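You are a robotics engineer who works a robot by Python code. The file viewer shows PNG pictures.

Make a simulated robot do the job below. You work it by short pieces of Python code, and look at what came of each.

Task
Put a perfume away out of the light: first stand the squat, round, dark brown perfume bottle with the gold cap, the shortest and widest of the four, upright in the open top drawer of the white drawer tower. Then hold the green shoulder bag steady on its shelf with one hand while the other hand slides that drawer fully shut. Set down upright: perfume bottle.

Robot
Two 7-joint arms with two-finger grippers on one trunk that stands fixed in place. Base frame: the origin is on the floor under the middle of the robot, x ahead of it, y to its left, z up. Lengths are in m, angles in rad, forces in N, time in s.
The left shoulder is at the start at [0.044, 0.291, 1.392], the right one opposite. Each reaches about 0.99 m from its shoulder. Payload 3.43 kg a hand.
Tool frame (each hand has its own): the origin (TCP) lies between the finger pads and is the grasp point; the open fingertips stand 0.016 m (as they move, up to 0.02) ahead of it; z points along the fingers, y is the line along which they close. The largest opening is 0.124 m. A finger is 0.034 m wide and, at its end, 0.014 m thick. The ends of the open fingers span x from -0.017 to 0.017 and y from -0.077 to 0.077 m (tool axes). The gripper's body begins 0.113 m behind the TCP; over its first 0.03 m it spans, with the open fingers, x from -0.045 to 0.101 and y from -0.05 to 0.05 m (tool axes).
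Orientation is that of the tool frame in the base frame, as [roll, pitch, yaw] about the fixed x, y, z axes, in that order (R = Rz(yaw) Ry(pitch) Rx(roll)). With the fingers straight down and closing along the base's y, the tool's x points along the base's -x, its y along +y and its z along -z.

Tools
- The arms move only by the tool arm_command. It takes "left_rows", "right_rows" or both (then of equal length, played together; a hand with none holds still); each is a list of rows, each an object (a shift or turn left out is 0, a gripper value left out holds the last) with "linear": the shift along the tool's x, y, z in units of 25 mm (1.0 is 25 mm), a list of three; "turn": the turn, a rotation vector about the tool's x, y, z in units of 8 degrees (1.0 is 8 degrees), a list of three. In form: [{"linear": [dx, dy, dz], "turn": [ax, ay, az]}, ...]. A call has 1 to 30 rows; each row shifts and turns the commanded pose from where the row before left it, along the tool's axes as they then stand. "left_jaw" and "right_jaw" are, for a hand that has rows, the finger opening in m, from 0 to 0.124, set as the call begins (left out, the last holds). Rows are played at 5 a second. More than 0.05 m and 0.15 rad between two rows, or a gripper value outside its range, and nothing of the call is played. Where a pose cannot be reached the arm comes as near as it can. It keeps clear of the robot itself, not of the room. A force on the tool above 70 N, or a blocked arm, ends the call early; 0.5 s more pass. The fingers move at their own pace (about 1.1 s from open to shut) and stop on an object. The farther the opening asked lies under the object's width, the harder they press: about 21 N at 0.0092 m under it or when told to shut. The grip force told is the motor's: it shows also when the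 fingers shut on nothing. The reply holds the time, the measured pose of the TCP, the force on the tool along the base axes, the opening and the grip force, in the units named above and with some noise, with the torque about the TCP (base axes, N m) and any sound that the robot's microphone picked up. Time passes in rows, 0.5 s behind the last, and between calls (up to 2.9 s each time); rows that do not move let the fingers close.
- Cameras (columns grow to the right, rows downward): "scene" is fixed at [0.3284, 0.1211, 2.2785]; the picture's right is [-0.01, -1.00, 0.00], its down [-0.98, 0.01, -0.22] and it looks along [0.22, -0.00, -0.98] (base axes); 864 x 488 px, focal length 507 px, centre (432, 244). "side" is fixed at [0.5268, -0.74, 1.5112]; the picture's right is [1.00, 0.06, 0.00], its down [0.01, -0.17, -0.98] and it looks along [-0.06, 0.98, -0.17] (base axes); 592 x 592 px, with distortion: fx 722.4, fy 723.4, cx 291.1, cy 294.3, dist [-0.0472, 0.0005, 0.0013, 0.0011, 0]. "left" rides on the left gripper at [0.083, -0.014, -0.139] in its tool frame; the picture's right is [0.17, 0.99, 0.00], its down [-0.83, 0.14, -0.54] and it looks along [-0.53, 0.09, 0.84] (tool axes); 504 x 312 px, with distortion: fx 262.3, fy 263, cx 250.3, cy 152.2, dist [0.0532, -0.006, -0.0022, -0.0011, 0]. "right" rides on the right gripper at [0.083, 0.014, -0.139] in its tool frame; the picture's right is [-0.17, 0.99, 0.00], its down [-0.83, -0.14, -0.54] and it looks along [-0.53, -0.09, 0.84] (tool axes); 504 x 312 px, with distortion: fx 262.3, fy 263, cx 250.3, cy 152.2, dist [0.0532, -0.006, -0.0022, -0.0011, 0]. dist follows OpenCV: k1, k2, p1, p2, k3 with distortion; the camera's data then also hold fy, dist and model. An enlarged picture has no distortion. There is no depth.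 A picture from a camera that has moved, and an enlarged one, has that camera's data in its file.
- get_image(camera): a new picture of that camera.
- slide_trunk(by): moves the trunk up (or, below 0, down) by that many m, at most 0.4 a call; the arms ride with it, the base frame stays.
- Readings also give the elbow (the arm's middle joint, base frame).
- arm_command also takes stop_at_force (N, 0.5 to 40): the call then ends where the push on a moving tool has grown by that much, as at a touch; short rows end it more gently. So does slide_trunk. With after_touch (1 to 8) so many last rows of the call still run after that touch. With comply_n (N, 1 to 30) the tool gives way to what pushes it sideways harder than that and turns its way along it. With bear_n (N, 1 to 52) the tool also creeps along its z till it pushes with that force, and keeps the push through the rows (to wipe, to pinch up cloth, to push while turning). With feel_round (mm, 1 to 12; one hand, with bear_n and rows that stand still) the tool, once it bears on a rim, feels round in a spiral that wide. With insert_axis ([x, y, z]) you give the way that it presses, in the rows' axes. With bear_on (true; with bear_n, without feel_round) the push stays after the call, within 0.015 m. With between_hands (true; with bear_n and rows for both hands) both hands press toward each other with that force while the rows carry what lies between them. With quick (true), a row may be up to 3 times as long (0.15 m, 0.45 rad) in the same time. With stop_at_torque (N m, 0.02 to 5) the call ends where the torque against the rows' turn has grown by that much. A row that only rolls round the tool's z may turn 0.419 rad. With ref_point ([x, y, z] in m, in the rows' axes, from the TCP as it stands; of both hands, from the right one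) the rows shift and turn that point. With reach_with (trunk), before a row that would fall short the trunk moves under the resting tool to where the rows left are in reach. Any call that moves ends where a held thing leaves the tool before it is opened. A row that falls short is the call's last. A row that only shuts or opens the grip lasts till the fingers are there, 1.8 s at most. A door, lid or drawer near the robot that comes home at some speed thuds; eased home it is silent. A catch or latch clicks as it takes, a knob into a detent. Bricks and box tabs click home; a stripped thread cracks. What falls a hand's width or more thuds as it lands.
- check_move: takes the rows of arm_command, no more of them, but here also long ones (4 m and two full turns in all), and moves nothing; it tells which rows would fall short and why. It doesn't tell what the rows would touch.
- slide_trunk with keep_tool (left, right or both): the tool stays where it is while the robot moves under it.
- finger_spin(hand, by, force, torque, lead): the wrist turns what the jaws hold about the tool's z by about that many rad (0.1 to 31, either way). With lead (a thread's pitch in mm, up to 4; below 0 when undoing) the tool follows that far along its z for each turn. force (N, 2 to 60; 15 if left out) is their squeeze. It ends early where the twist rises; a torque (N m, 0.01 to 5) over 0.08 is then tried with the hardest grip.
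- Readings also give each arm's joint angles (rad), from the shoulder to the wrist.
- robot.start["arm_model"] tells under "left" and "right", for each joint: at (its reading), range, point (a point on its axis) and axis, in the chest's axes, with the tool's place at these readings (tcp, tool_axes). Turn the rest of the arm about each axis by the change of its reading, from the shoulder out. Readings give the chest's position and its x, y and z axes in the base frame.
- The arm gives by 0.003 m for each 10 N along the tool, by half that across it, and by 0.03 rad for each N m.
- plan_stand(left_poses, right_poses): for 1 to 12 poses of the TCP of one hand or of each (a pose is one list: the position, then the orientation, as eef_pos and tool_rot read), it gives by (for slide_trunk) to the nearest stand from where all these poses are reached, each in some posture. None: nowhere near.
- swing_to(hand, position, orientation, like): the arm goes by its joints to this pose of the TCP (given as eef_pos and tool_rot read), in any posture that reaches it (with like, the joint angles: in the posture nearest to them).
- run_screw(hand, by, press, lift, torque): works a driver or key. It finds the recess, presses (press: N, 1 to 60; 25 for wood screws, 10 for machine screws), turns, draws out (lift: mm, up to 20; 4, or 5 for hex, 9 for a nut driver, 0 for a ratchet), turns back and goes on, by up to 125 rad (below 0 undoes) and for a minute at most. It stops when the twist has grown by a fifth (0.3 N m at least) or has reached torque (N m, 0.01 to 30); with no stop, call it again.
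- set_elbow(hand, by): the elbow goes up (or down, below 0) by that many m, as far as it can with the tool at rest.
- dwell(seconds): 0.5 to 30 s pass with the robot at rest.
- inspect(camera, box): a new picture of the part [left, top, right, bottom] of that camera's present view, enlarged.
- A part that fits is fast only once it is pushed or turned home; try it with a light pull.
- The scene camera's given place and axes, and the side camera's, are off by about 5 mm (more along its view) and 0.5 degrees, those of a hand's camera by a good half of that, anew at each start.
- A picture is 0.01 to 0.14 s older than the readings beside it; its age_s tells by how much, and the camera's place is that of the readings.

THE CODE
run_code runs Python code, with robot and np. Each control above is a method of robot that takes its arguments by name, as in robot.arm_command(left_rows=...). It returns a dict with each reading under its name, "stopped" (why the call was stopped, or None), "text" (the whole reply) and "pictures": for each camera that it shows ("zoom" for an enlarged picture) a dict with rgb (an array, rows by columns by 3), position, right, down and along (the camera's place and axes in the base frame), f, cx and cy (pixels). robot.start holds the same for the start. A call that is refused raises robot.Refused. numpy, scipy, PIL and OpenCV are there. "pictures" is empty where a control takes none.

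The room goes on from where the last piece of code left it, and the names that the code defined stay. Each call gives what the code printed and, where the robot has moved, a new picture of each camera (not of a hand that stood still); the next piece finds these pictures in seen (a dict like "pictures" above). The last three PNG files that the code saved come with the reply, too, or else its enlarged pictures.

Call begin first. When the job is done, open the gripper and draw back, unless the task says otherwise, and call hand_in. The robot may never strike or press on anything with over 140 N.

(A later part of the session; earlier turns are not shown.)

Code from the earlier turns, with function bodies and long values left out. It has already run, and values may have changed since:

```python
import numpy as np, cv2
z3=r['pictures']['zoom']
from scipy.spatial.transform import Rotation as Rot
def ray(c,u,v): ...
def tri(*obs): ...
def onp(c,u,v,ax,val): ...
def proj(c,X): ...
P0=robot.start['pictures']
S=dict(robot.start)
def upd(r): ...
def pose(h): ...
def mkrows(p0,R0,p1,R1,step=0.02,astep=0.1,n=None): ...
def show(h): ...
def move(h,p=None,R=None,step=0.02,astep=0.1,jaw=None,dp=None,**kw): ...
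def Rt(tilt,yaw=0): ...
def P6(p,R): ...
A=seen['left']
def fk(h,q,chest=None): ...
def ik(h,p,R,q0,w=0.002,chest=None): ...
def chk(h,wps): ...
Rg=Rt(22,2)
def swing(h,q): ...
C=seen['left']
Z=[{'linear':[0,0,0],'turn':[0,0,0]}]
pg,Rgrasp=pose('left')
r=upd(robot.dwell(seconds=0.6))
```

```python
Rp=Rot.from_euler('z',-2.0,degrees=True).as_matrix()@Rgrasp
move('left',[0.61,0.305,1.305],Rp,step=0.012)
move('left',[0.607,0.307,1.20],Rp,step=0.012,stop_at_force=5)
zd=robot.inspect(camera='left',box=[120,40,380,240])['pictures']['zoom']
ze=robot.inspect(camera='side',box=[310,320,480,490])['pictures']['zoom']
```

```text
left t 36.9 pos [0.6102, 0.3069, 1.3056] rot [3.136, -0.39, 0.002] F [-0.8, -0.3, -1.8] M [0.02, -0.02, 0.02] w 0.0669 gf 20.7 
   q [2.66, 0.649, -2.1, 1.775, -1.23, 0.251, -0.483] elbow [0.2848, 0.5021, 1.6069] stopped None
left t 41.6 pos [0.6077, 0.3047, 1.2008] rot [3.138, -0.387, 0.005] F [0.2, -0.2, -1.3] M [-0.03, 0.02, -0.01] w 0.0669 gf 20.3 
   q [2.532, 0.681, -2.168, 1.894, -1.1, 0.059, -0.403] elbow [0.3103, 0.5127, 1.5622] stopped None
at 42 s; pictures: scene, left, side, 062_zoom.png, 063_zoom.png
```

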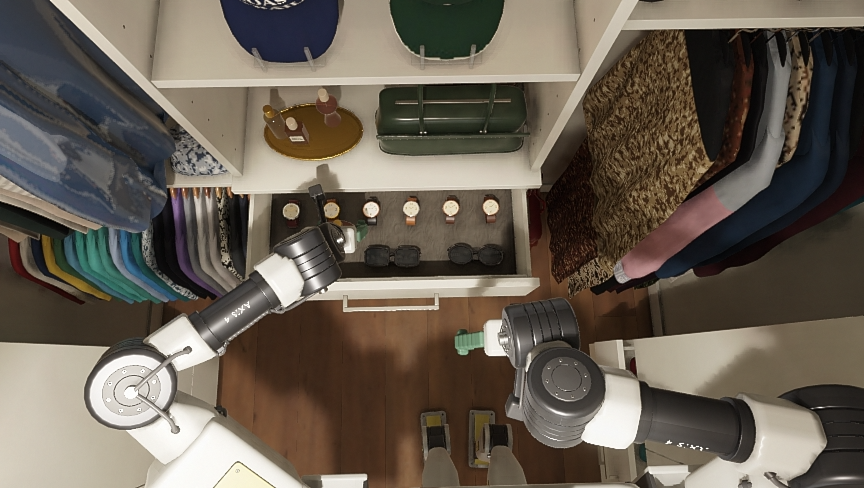

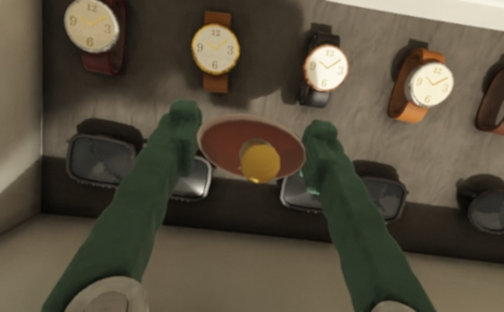

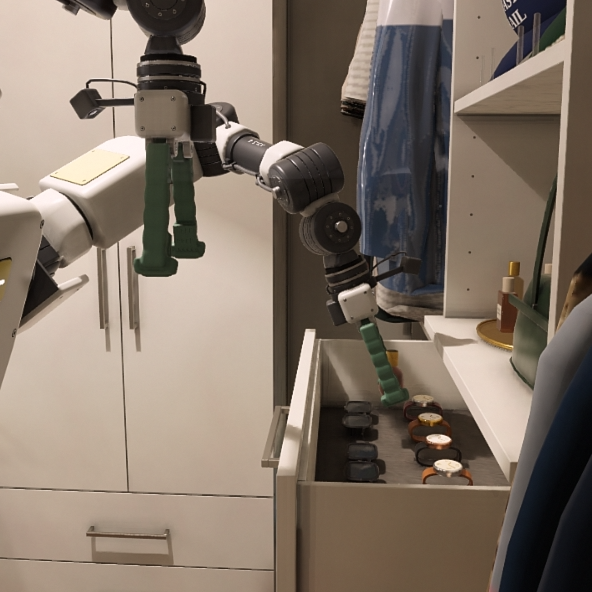

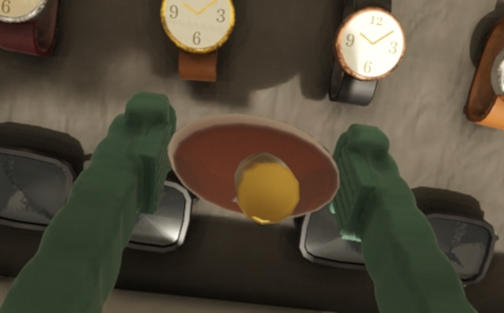

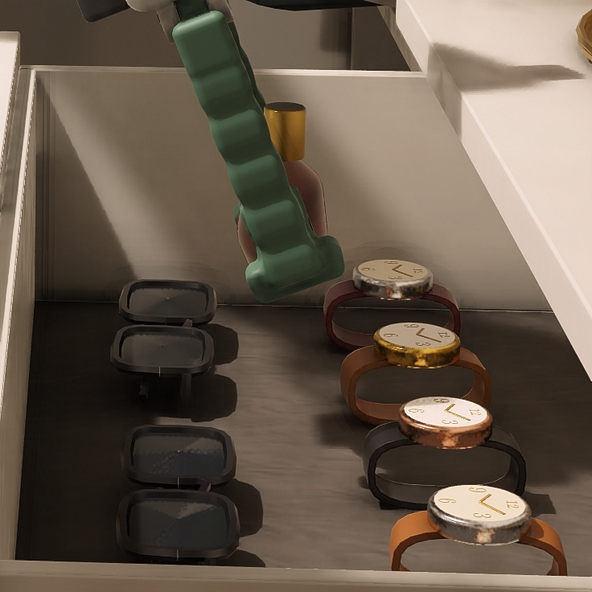

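```python
print('watch2 strap',onp(ze,340,380,1,0.355),onp(ze,400,422,1,0.355),'watch3',onp(ze,364,465,1,0.262))
print('glasses1',onp(ze,214,350,1,0.365),onp(ze,111,350,1,0.365),'glasses2',onp(ze,236,455,1,0.245))
print('bottle',onp(ze,238,232,1,0.305),onp(ze,327,215,1,0.305),onp(ze,285,105,1,0.305))
print('finger',onp(ze,246,275,1,0.262),onp(ze,343,262,1,0.262),onp(ze,264,303,1,0.262))
print('drawer inner',onp(ze,21,200,1,0.305))
D=seen['left']
print('w2',tri((D,216,48),(A,226,70)),'w3',tri((D,326,67),(A,287,81)))
print('straps',onp(D,215,93,2,1.10),onp(D,314,107,2,1.10),'glasses',onp(D,108,137,2,1.11),onp(D,385,178,2,1.11),onp(D,211,175,2,1.11),onp(D,280,195,2,1.11))
```

```text
watch2 strap [0.6445 0.355  1.1031] [0.6722 0.355  1.0836] watch3 [0.6455 0.262  1.1006]
glasses1 [0.5876 0.365  1.1125] [0.5403 0.365  1.1115] glasses2 [0.5909 0.245  1.1106]
bottle [0.5936 0.305  1.1877] [0.6315 0.305  1.1961] [0.6123 0.305  1.2445]
finger [0.5945 0.262  1.1826] [0.6343 0.262  1.189 ] [0.6022 0.262  1.1706]
drawer inner [0.4999 0.305  1.2003]
w2 (array([0.6665, 0.3364, 1.1525]), [0.0002, 0.0002]) w3 (array([0.6684, 0.2475, 1.1413]), [0.0008, 0.0008])
straps [0.6357 0.3367 1.1   ] [0.6378 0.238  1.1   ] glasses [0.5802 0.4269 1.11  ] [0.5786 0.1543 1.11  ] [0.5571 0.3296 1.11  ] [0.546 0.258 1.11 ]
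at 42 s; pictures: none, as the robot has not moved
```

```python
move('left',[0.611,0.293,1.19],Rp,step=0.006)
move('left',[0.611,0.293,1.138],Rp,step=0.005,stop_at_force=4)
zd=robot.inspect(camera='left',box=[120,40,380,240])['pictures']['zoom']
ze=robot.inspect(camera='side',box=[290,310,480,500])['pictures']['zoom']
```

```text
left t 42.6 pos [0.6091, 0.2947, 1.189] rot [3.138, -0.387, 0.002] F [0.0, -0.2, -0.4] M [0.03, 0.0, -0.03] w 0.0669 gf 20.6 
   q [2.501, 0.656, -2.164, 1.887, -1.084, 0.038, -0.384] elbow [0.3208, 0.5085, 1.5598] stopped None
left t 45.2 pos [0.6125, 0.2938, 1.1388] rot [3.136, -0.387, 0.005] F [-0.4, -0.1, -1.1] M [-0.01, 0.03, -0.01] w 0.0669 gf 20.8 
   q [2.384, 0.667, -2.147, 1.88, -1.058, -0.065, -0.398] elbow [0.3351, 0.5076, 1.5232] stopped None
at 45 s; pictures: scene, left, side, 067_zoom.png, 068_zoom.png
```

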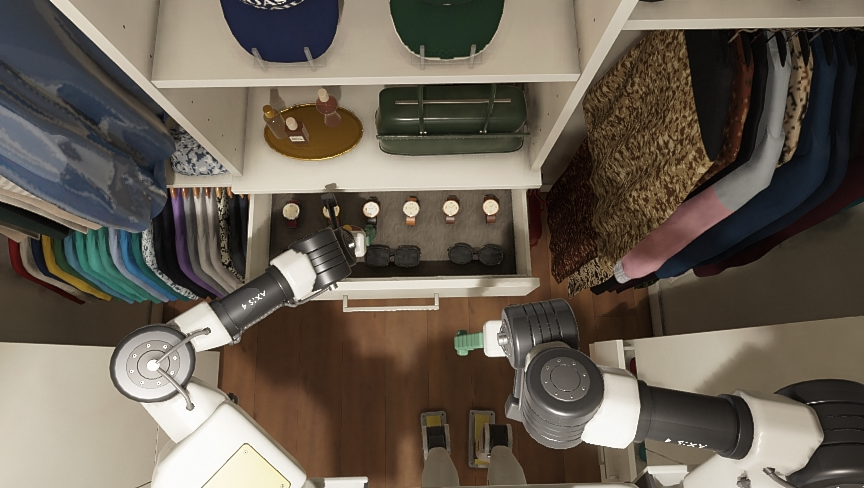

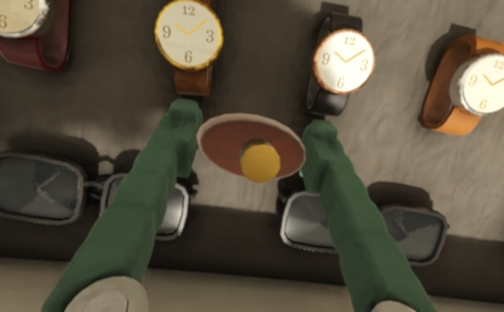

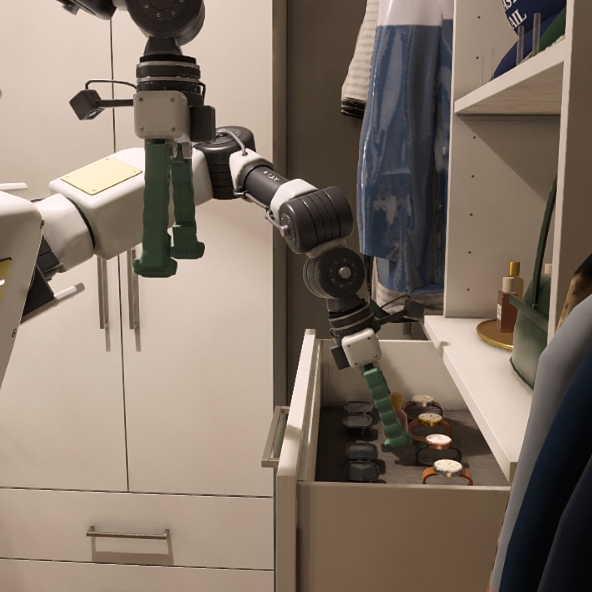

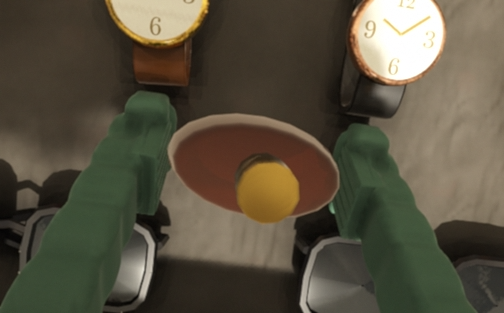

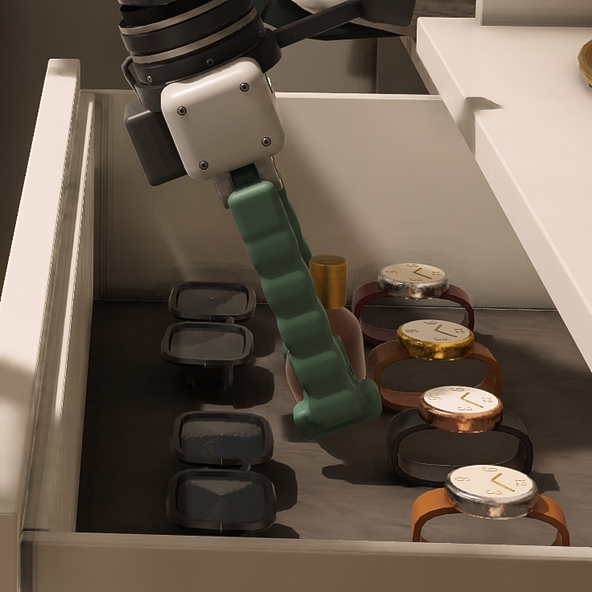

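```python
move('left',dp=[-0.0025,-0.001,-0.004],R=Rp,step=0.003)
p,_=pose('left')
r=move('left',[p[0],p[1],1.108],step=0.0015,stop_at_force=2.5)
r=upd(robot.dwell(seconds=0.8));print(r['left_mean force'],r['left_eef_pos'])
zd=robot.inspect(camera='left',box=[120,40,380,240])['pictures']['zoom']
ze=robot.inspect(camera='side',box=[340,370,460,490])['pictures']['zoom']
```

```text
left t 46.0 pos [0.6104, 0.2906, 1.1345] rot [3.138, -0.387, 0.003] F [0.1, 0.2, -2.2] M [-0.03, 0.0, -0.02] w 0.0669 gf 20.2 
   q [2.375, 0.665, -2.147, 1.887, -1.054, -0.075, -0.389] elbow [0.3358, 0.5063, 1.5215] stopped None
left t 48.6 pos [0.609, 0.2909, 1.121] rot [3.136, -0.387, 0.005] F [1.0, -0.6, -0.2] M [-0.01, 0.01, 0.01] w 0.0669 gf 20.9 
   q [2.351, 0.667, -2.152, 1.89, -1.04, -0.101, -0.391] elbow [0.3415, 0.5087, 1.5154] stopped stopped in row 11 (left hand): the force on the tool changed by as much as was asked; the commanded pose now lies on the row's line, as far along as the tool got
[-0.16, -0.05, -0.05] [0.609, 0.2909, 1.121]
at 49 s; pictures: scene, left, side, 073_zoom.png, 074_zoom.png
```

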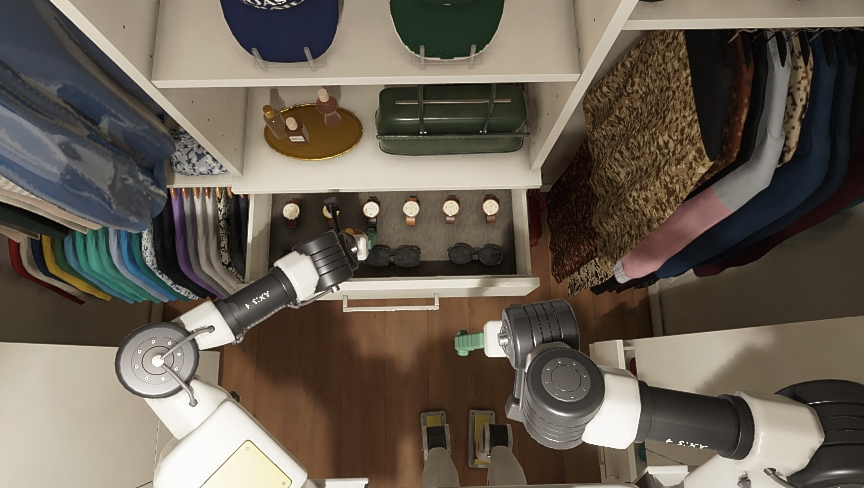

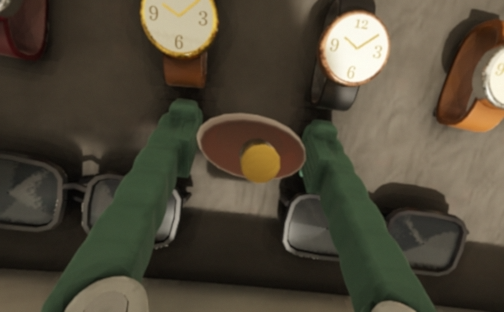

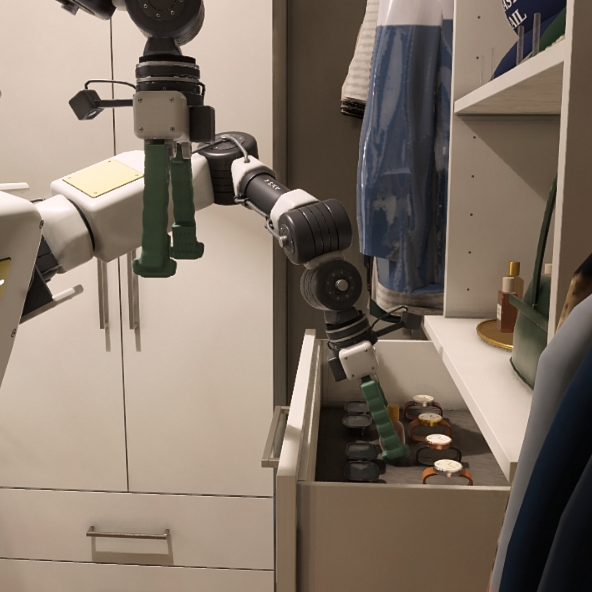

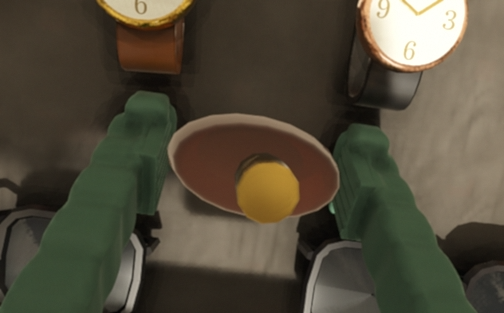

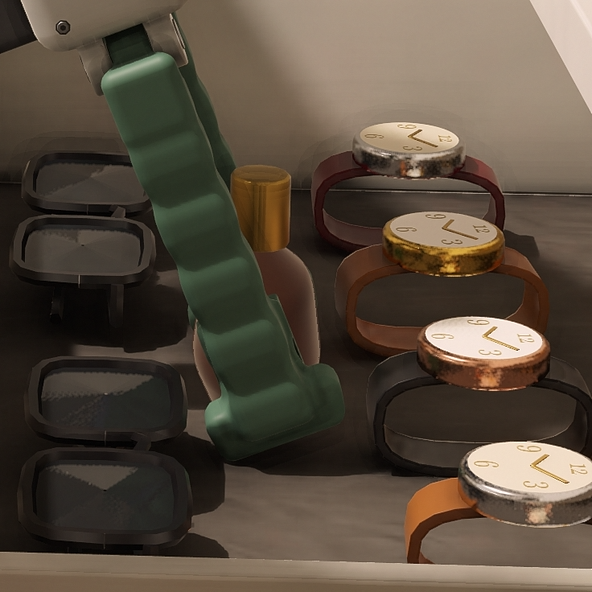

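```python
r=upd(robot.arm_command(left_rows=Z*4,left_jaw=0.084));show('left')
zd=robot.inspect(camera='left',box=[120,40,380,240])['pictures']['zoom']
move('left',dp=[0,0,0.03],step=0.005,stop_at_force=4)
ze=robot.inspect(camera='side',box=[340,370,460,490])['pictures']['zoom']
```

```text
left t 50.8 pos [0.609, 0.2909, 1.121] rot [3.136, -0.387, 0.005] F [0.9, 0.1, 0.0] M [0.0, -0.01, -0.01] w 0.0838 gf 0.1 
   q [2.351, 0.668, -2.152, 1.89, -1.04, -0.101, -0.391] elbow [0.3415, 0.5087, 1.5154] stopped None
left t 52.6 pos [0.6082, 0.2917, 1.1524] rot [3.136, -0.387, 0.005] F [-0.2, -0.6, 0.1] M [-0.01, -0.01, 0.0] w 0.0838 gf 0.0 
   q [2.402, 0.674, -2.124, 1.894, -1.087, -0.049, -0.387] elbow [0.3307, 0.5079, 1.5282] stopped None
at 53 s; pictures: scene, left, side, 077_zoom.png, 079_zoom.png
```

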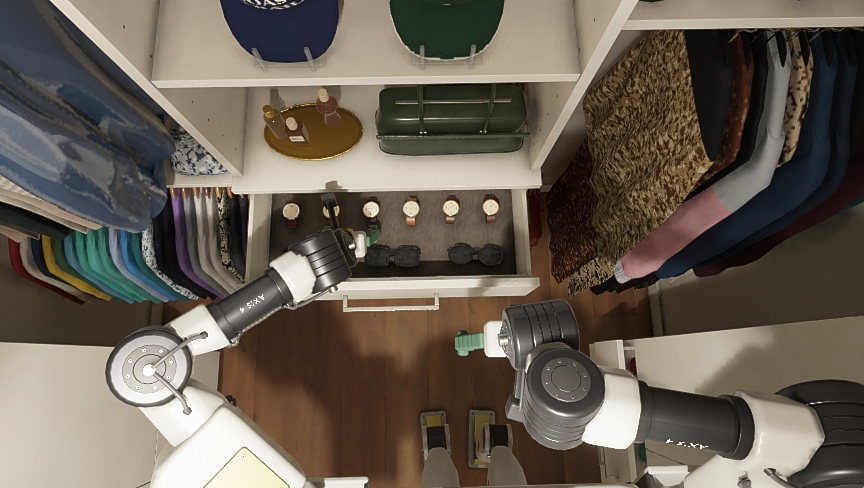

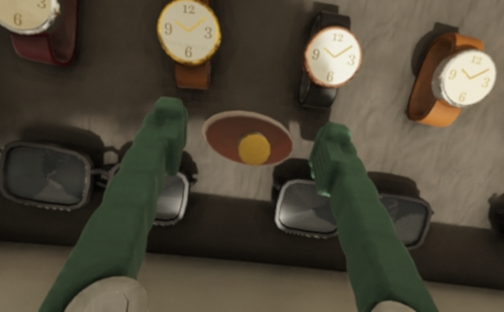

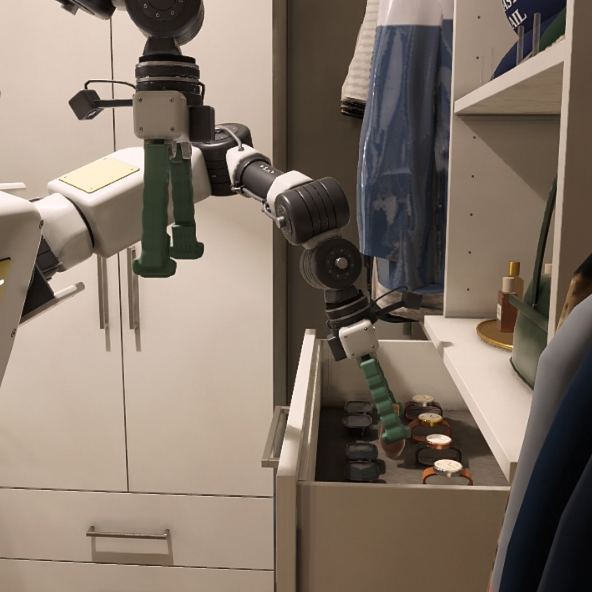

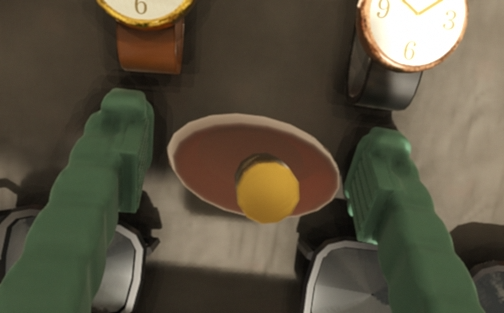

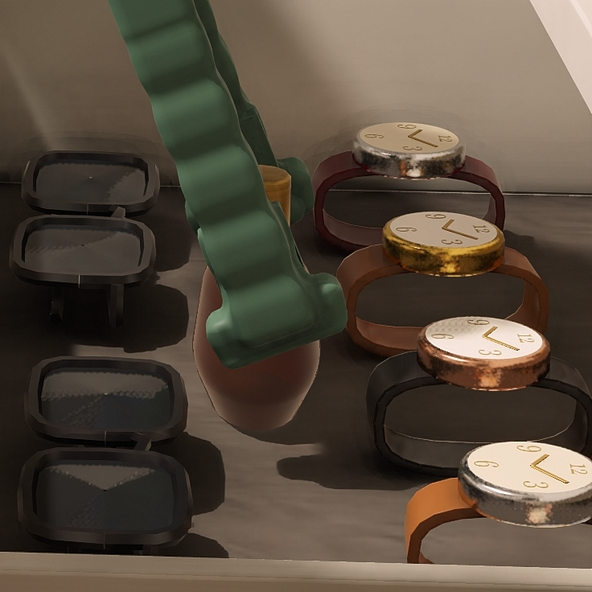

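```python
move('left',[0.606,0.293,1.32],Rp,step=0.015)
Rl=Rt(75,-25)
print(chk('left',[([0.60,0.27,1.42],Rl)]))
zs=robot.inspect(camera='side',box=[310,320,480,490])['pictures']['zoom']
zbag=robot.inspect(camera='scene',box=[365,70,545,175])['pictures']['zoom']
zbs=robot.inspect(camera='side',box=[400,160,592,400])['pictures']['zoom']
```

```text
left t 55.5 pos [0.6056, 0.2908, 1.3193] rot [3.136, -0.387, 0.005] F [-0.7, -0.7, 0.0] M [0.02, 0.01, -0.02] w 0.0838 gf 0.1 
   q [2.667, 0.634, -2.032, 1.768, -1.29, 0.269, -0.468] elbow [0.2884, 0.4966, 1.6051] stopped None
every row is in reach
at 55 s; pictures: scene, left, side, 083_zoom.png, 084_zoom.png, 085_zoom.png
```

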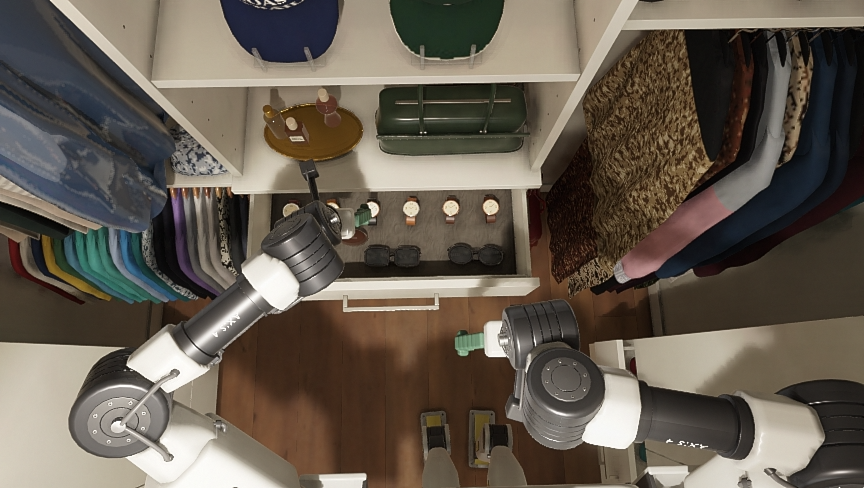

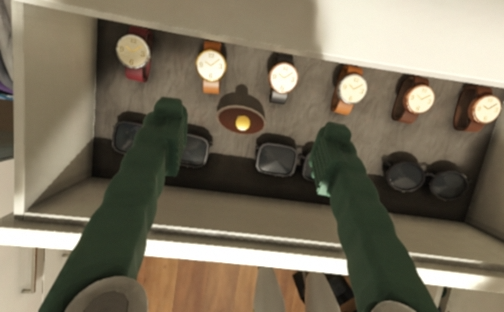

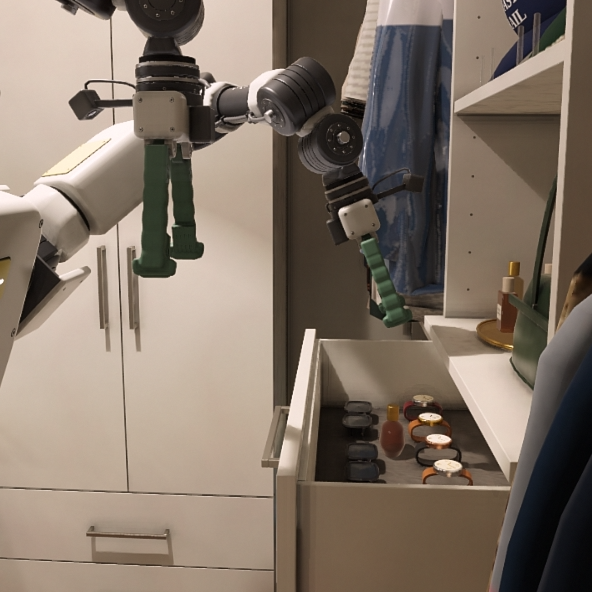

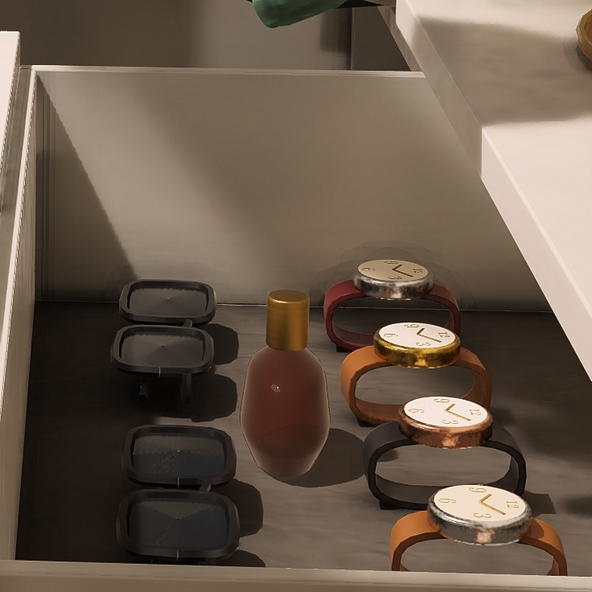

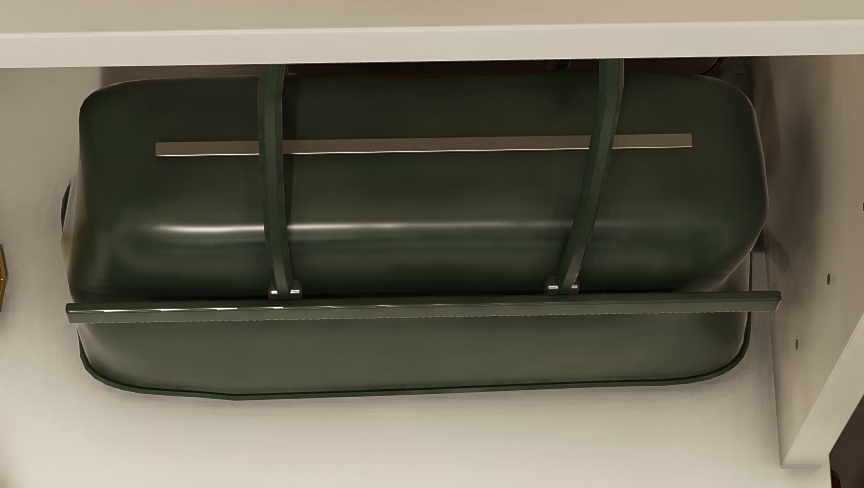

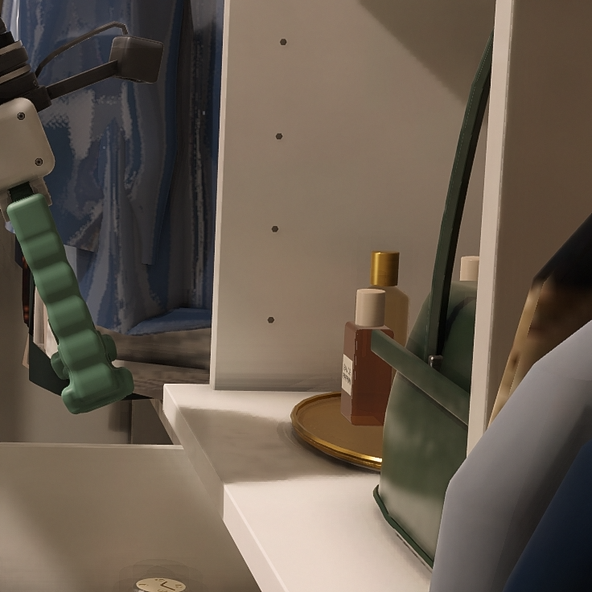

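```python
move('left',[0.60,0.28,1.38],Rt(40,-8))
move('left',[0.60,0.24,1.42],Rt(88,-25))
```

```text
left t 56.8 pos [0.6007, 0.2798, 1.3804] rot [-3.133, -0.7, -0.15] F [1.3, -0.3, -0.2] M [0.0, 0.01, -0.01] w 0.0838 gf 0.3 
   q [2.782, 0.78, -1.974, 2.007, -1.19, 0.049, -0.482] elbow [0.2432, 0.54, 1.6076] stopped None
left t 59.2 pos [0.5965, 0.2421, 1.4173] rot [-3.044, -1.538, -0.535] F [0.4, -0.7, -0.2] M [0.02, 0.01, 0.0] w 0.0838 gf 0.0 
   q [2.241, 1.258, -1.778, 2.384, -0.187, -0.66, -1.335] elbow [0.1913, 0.646, 1.4297] stopped None
at 59 s; pictures: scene, left, side
```

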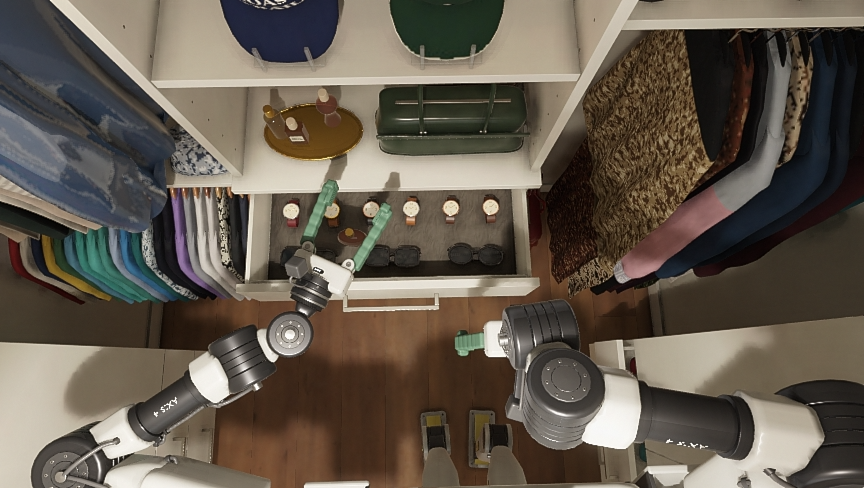

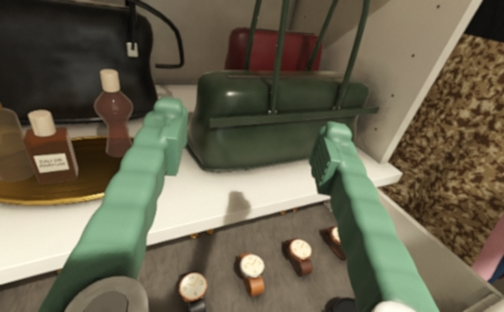

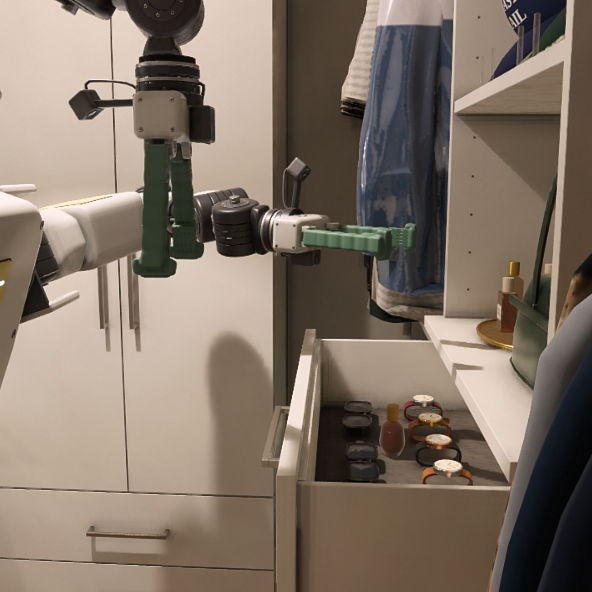

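```python
E=seen['left']
zE=robot.inspect(camera='left',box=[170,0,410,180])['pictures']['zoom']
move('left',[0.60,0.22,1.46],Rt(105,-22))
F=robot.get_image(camera='left')['pictures']['left']
zF=robot.inspect(camera='left',box=[130,0,430,230])['pictures']['zoom']
```

```text
left t 60.3 pos [0.6034, 0.2178, 1.461] rot [0.021, -1.315, 2.739] F [-0.5, -0.1, -0.3] M [0.0, 0.01, -0.02] w 0.0838 gf 0.1 
   q [1.983, 1.117, -1.784, 2.379, 0.569, -0.812, -1.946] elbow [0.2446, 0.6236, 1.3996] stopped None
at 60 s; pictures: scene, left, side, 090_zoom.png, 093_zoom.png
```

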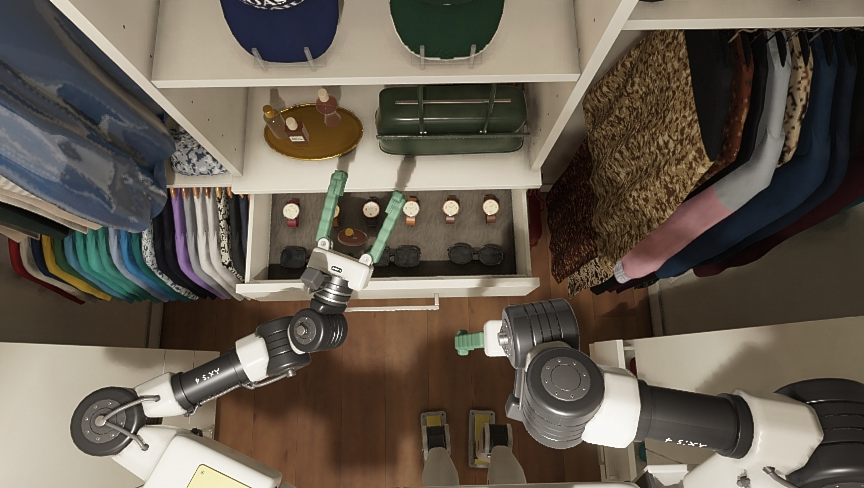

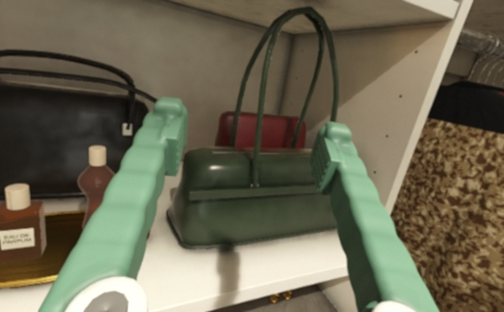

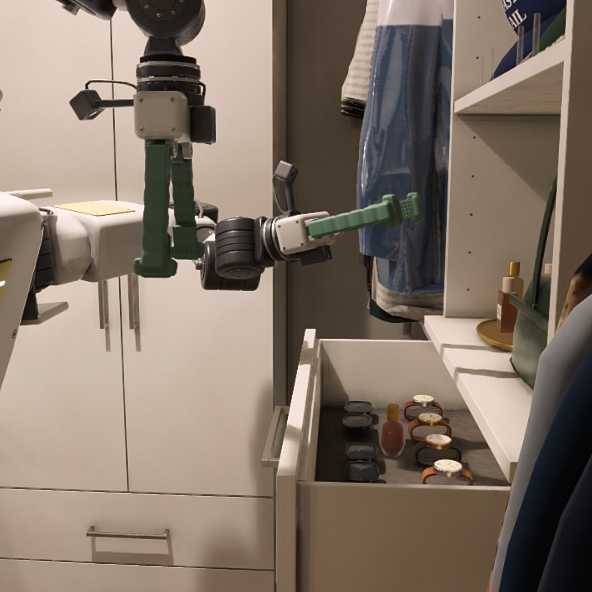

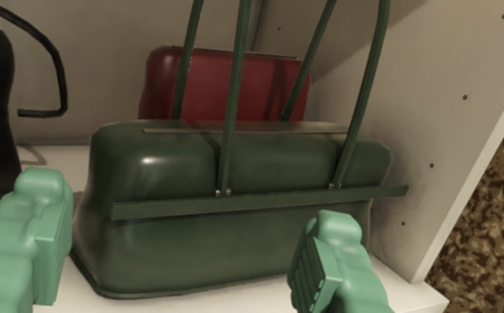

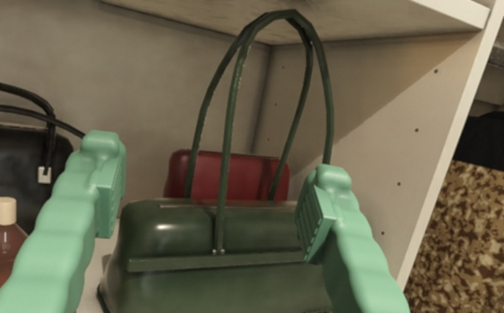

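```python
print('buckle L',tri((zE,223,193),(zbag,285,290)),tri((zE,223,193),(zbs,435,360)))
print('buckle R',tri((zE,335,186),(zbag,561,286)))
print('zip L',tri((zE,143,131),(zbag,156,150)),'zip R',tri((zE,345,129),(zbag,691,141)))
print('bar L',tri((zE,112,205),(zbag,68,308)),'bar R',tri((zE,408,187),(zbag,779,296)))
print('corner bottom L',tri((zE,105,297),(zbag,110,387)))
# handle legs: intersect rays with the other view's polyline
def curve(c1,pts1,c2,poly):
    poly=np.array(poly,float);dense=np.concatenate([np.linspace(poly[i],poly[i+1],40) for i in range(len(poly)-1)])
    for u,v in pts1:
        best=min((tri((c1,u,v),(c2,*q)) for q in dense),key=lambda a:a[1][0]);print('  ',best)
print('front L leg'); curve(zF,[(222,220),(225,160),(229,110),(240,60)],zbs,[(434,350),(443,260),(456,180),(475,100),(491,40)])
print('top',onp(zF,288,15,0,0.81))
print('R leg',[onp(zF,u,v,0,x) for u,v,x in [(328,160,0.775),(330,110,0.785),(322,60,0.795)]])
print('R leg E',[onp(zE,u,v,0,x) for u,v,x in [(350,140,0.77),(366,90,0.775),(380,30,0.785)]])
```

```text
buckle L (array([0.754 , 0.1303, 1.3576]), [0.0066, 0.0066]) (array([0.7636, 0.1165, 1.3487]), [0.0008, 0.0008])
buckle R (array([0.755 , 0.0155, 1.3573]), [0.0058, 0.0058])
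zip L (array([0.8039, 0.1815, 1.3868]), [0.0071, 0.0071]) zip R (array([ 0.8099, -0.0352,  1.3855]), [0.0019, 0.0019])
bar L (array([0.7483, 0.2206, 1.3561]), [0.0067, 0.0067]) bar R (array([ 0.7519, -0.0762,  1.3532]), [0.0053, 0.0053])
corner bottom L (array([0.7515, 0.2144, 1.2695]), [0.0025, 0.0025])
front L leg
   (array([0.7647, 0.118 , 1.3833]), [0.0001, 0.0001])
   (array([0.7718, 0.1231, 1.443 ]), [0.0002, 0.0002])
   (array([0.7806, 0.1239, 1.4898]), [0.0, 0.0])
   (array([0.781 , 0.1216, 1.5186]), [0.0166, 0.0166])
top [0.81   0.0614 1.5893]
R leg [array([ 0.775 , -0.0082,  1.4525]), array([ 7.8500e-01, -1.5000e-03,  1.5059e+00]), array([0.795 , 0.0176, 1.5543])]
R leg E [array([ 0.77  , -0.0062,  1.3893]), array([ 0.775 , -0.0084,  1.4308]), array([ 0.785 , -0.0101,  1.4747])]
at 60 s; pictures: none, as the robot has not moved
```

```python
print('handle ends',onp(z3,338,468,2,1.155),onp(z3,514,465,2,1.155), 'hand cam',onp(P0['left'],238,74,2,1.158),onp(P0['left'],96,50,2,1.158))
print('front top edge (hand cam)',onp(C,60,172,2,1.23),onp(C,250,192,2,1.23))
Rpush=Rt(58,-5)
print(chk('left',[([0.52,0.30,1.42],Rt(60,-10)),([0.425,0.33,1.33],Rt(45,-5)),([0.42,0.325,1.165],Rpush),([0.70,0.325,1.165],Rpush)]))
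p0,R0=pose('right')
for sgn in (1,-1):
    pa=np.array([0.45,-0.02,1.43])
    Ra=Rot.from_euler('y',-20,degrees=True).as_matrix()@R0@Rot.from_rotvec([0,0,sgn*np.pi/2]).as_matrix()
    print(sgn,chk('right',[(pa,Ra),([0.55,0.04,1.43],Rt(45,8)),([0.68,0.10,1.44],Rt(72,10)),([0.77,0.12,1.41],Rt(72,10))]))
print(S['right_joint angles'])
```

```text
handle ends [0.4342 0.3125 1.155 ] [0.4362 0.1055 1.155 ] hand cam [0.4391 0.3029 1.158 ] [0.4413 0.0953 1.158 ]
front top edge (hand cam) [0.4636 0.5062 1.23  ] [0.4674 0.2791 1.23  ]
left hand would fall short: row 3, 4, 5, 6, 7 (row 3: joint 1, 4 at its end (1 is at the shoulder); short by 0.04 m and 0.087 rad; another posture of the arm reaches the last pose; with reach_with the robot looks for a place from which the rows are in reach)
1 every row is in reach
-1 right hand would fall short: row 1, 2, 3, 4 (row 1: joint 1, 7 at its end (1 is at the shoulder); short by 0.049 m and 0.785 rad; another posture of the arm reaches the last pose; with reach_with the robot looks for a place from which the rows are in reach)
[2.965, 0.07, -1.747, 1.703, -1.288, 1.051, -3.019]
at 60 s; pictures: scene, side
```

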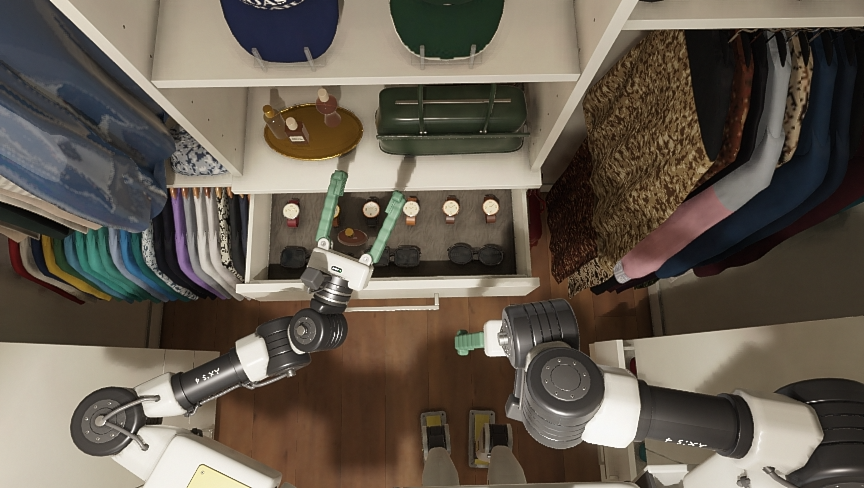

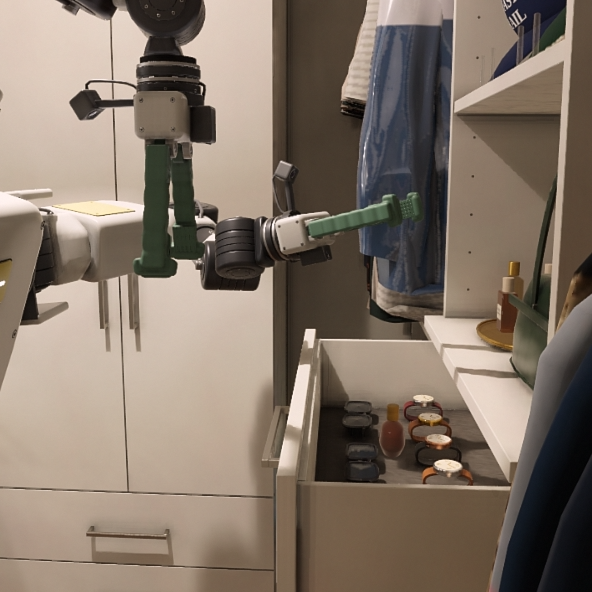

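```python
for t,yw in ((42,-10),(38,-15),(42,-25)):
    Rpush=Rt(t,yw)
    print(t,yw,chk('left',[([0.58,0.28,1.40],Rt(55,-15)),([0.50,0.34,1.33],Rt(32,yw)),([0.42,0.35,1.27],Rt(30,yw)),([0.42,0.35,1.15],Rpush),([0.56,0.35,1.15],Rpush),([0.70,0.35,1.15],Rpush)]))
```

```text
42 -10 left hand would fall short: row 6, 7, 8, 9 (row 6: joint 1, 4 at its end (1 is at the shoulder); short by 0.017 m and 0.0 rad; another posture of the arm reaches the last pose; with reach_with the robot looks for a place from which the rows are in reach)
38 -15 left hand would fall short: row 6, 7, 8, 9 (row 6: joint 1, 4 at its end (1 is at the shoulder); short by 0.01 m and 0.0 rad; another posture of the arm reaches the last pose; with reach_with the robot looks for a place from which the rows are in reach)
42 -25 left hand would fall short: row 7, 8, 9 (row 7: joint 1, 4 at its end (1 is at the shoulder); short by 0.051 m and 0.087 rad; another posture of the arm reaches the last pose; with reach_with the robot looks for a place from which the rows are in reach)
at 60 s; pictures: scene, side
```

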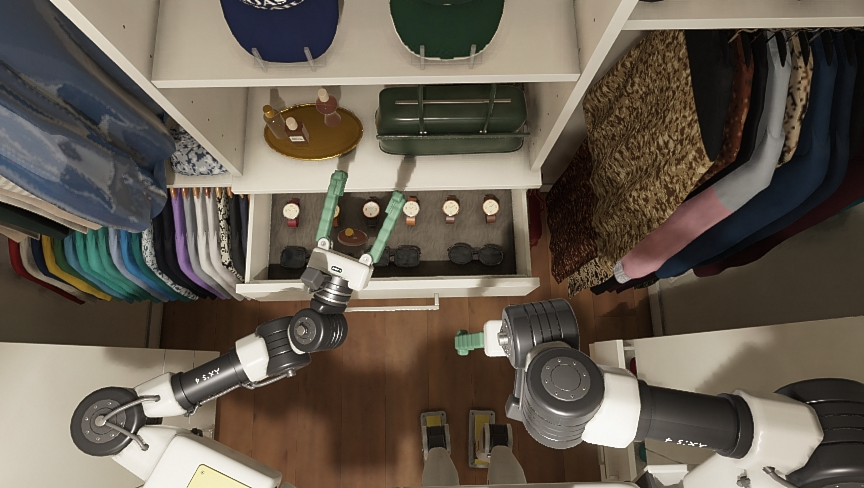

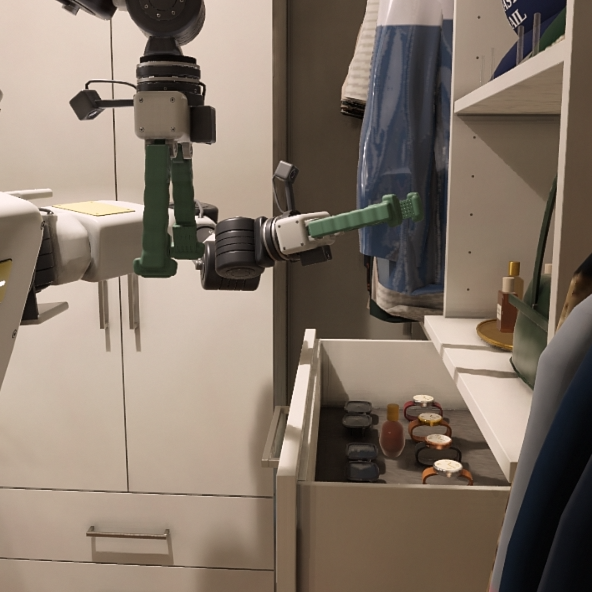

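```python
Rpush=Rt(30,0)
wp=[([0.58,0.28,1.40],Rt(55,-15)),([0.52,0.33,1.34],Rt(28,0)),([0.42,0.345,1.28],Rt(20,0)),([0.422,0.345,1.16],Rpush),([0.56,0.345,1.16],Rpush),([0.70,0.345,1.16],Rpush)]
t=chk('left',wp);print(t)
if t.startswith('every'):
    move('left',*wp[0]);move('left',*wp[1],jaw=0.0);move('left',*wp[2])
```

```text
left hand would fall short: row 7, 8, 9 (row 7: joint 1, 4 at its end (1 is at the shoulder); short by 0.02 m and 0.035 rad; another posture of the arm reaches the last pose; with reach_with the robot looks for a place from which the rows are in reach)
at 60 s; pictures: scene, side
```

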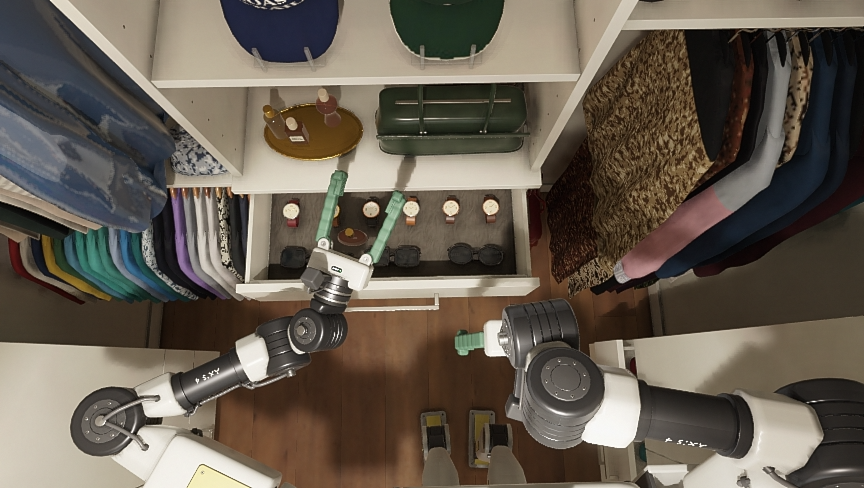

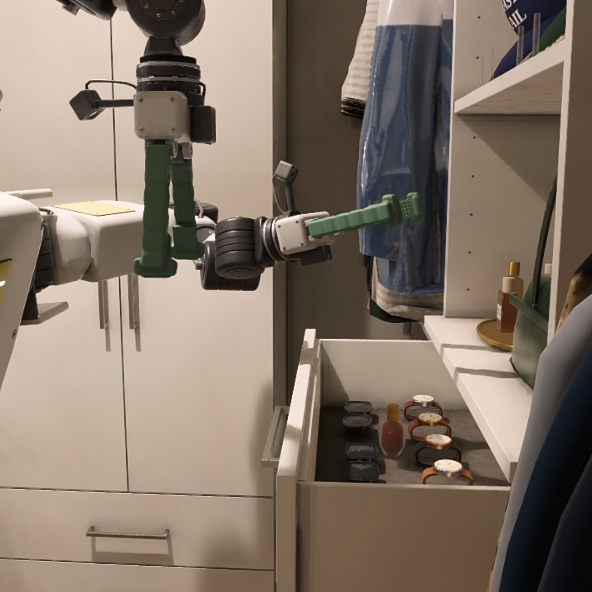

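```python
q0=np.array([2.6,0.9,-2.2,2.3,-1.0,0.0,-0.3])
for t in (12,18,24,30):
  for y in (0.345,0.2):
    for z in (1.19,1.15):
        x=0.425 if y>0.3 else 0.395
        q,e,m=ik('left',np.array([x,y,z]),Rt(t,0),q0,w=0.0005);print(t,y,z,q.round(2),round(e,4),round(m,2))
for t in (15,20,24):
    Rpush=Rt(t,0)
    wp=[([0.58,0.28,1.40],Rt(55,-15)),([0.52,0.33,1.34],Rt(24,0)),([0.43,0.345,1.28],Rt(15,0)),([0.43,0.345,1.17],Rpush),([0.56,0.345,1.17],Rt(30)),([0.70,0.345,1.17],Rt(40))]
    print(t,chk('left',wp))
```

```text
12 0.345 1.19 [ 2.77  0.93 -2.24  2.38 -1.22  0.19 -0.22] 0.0 0.14
12 0.345 1.15 [ 2.68  0.92 -2.28  2.39 -1.18  0.07 -0.21] 0.0 0.12
12 0.2 1.19 [ 2.69  0.5  -2.06  2.45 -1.07  0.2   0.3 ] 0.0 0.06
12 0.2 1.15 [ 2.6   0.48 -2.1   2.46 -1.06  0.07  0.31] 0.0 0.05
18 0.345 1.19 [ 2.78  0.96 -2.24  2.46 -1.22  0.07 -0.16] 0.0 0.05
18 0.345 1.15 [ 2.68  0.96 -2.28  2.47 -1.17 -0.06 -0.17] 0.0 0.04
18 0.2 1.19 [ 2.97  0.29 -2.41  2.51 -0.68  0.07  0.36] 0.0028 0.0
18 0.2 1.15 [ 2.93  0.13 -2.57  2.51 -0.5  -0.07  0.37] 0.0044 0.0
24 0.345 1.19 [ 2.97  0.88 -2.51  2.51 -1.01 -0.05 -0.15] 0.0074 0.0
24 0.345 1.15 [ 2.86  0.86 -2.57  2.51 -0.95 -0.19 -0.16] 0.0083 0.0
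24 0.2 1.19 [ 2.97  0.23 -2.4   2.51 -0.69 -0.    0.4 ] 0.0213 0.0
24 0.2 1.15 [ 2.93  0.06 -2.57  2.51 -0.5  -0.15  0.42] 0.0223 0.0
30 0.345 1.19 [ 2.97  0.89 -2.54  2.51 -0.98 -0.14 -0.18] 0.0261 0.0
30 0.345 1.15 [ 2.83  0.9  -2.57  2.51 -0.94 -0.29 -0.2 ] 0.0262 0.0
30 0.2 1.19 [ 2.97  0.16 -2.41  2.51 -0.69 -0.08  0.46] 0.0393 0.0
30 0.2 1.15 [ 2.92 -0.02 -2.57  2.51 -0.51 -0.24  0.5 ] 0.0395 0.0
15 every row is in reach
20 every row is in reach
24 left hand would fall short: row 8 (row 8: joint 1, 3, 4 at its end (1 is at the shoulder); short by 0.006 m and 0.017 rad; another posture of the arm reaches the last pose; with reach_with the robot looks for a place from which the rows are in reach)
at 60 s; pictures: scene, side
```

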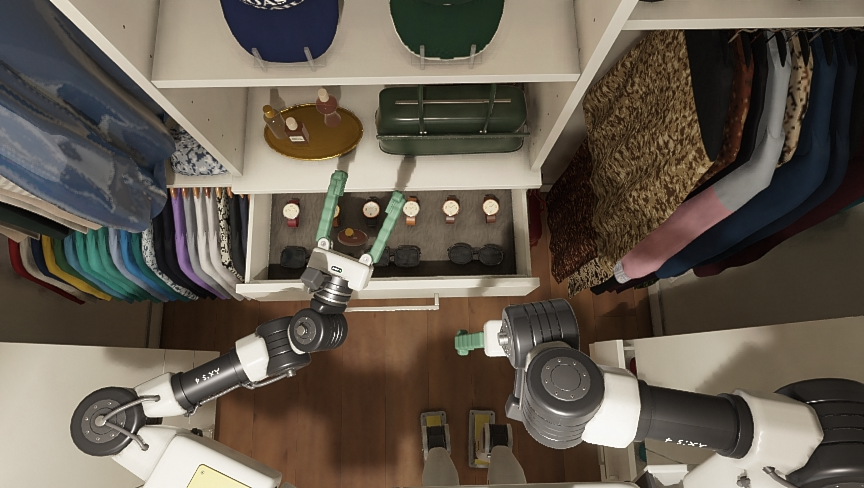

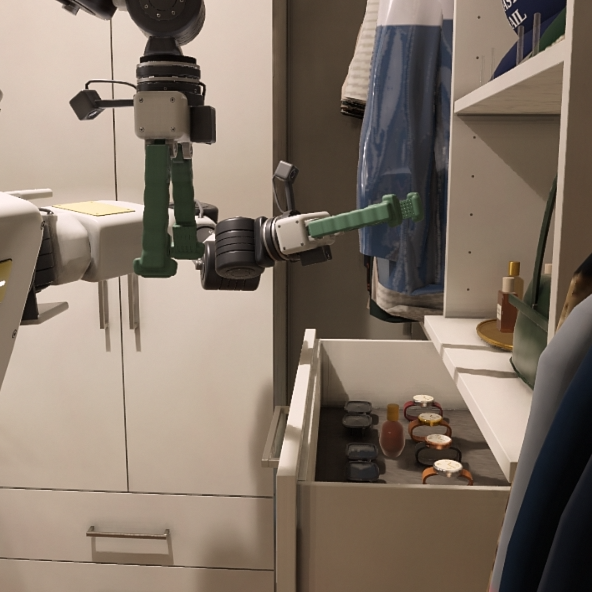

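```python
move('left',[0.58,0.28,1.40],Rt(55,-15))
move('left',[0.52,0.33,1.34],Rt(24,0),jaw=0.0)
move('left',[0.425,0.345,1.29],Rt(15,0))
move('left',[0.425,0.345,1.17],Rt(15,0),step=0.01,stop_at_force=4)
```

```text
left t 63.3 pos [0.5806, 0.2816, 1.4003] rot [3.132, -0.965, -0.253] F [-0.1, -0.1, -0.4] M [0.02, -0.02, -0.03] w 0.0838 gf 0.0 
   q [2.632, 1.019, -1.751, 2.238, -1.152, -0.208, -0.572] elbow [0.217, 0.6045, 1.5434] stopped None
left t 65.2 pos [0.5189, 0.3309, 1.3395] rot [-3.14, -0.422, 0.001] F [0.0, 0.0, 0.2] M [-0.02, 0.04, -0.02] w 0.0 gf 19.9 
   q [2.803, 0.841, -1.958, 2.077, -1.408, 0.276, -0.374] elbow [0.223, 0.557, 1.6034] stopped None
left t 66.8 pos [0.4254, 0.3467, 1.2908] rot [-3.137, -0.263, 0.002] F [-0.8, -0.3, -0.1] M [0.01, -0.03, -0.03] w 0.0 gf 19.8 
   q [2.817, 0.958, -1.944, 2.316, -1.463, 0.401, -0.264] elbow [0.2007, 0.589, 1.5785] stopped None
left t 72.7 pos [0.4242, 0.3414, 1.1724] rot [3.141, -0.259, -0.003] F [0.1, 1.1, -0.3] M [0.01, 0.01, 0.02] w 0.0 gf 19.6 
   q [2.587, 0.986, -2.056, 2.426, -1.319, 0.075, -0.183] elbow [0.2381, 0.5968, 1.5262] stopped None
at 73 s; pictures: scene, left, side
```

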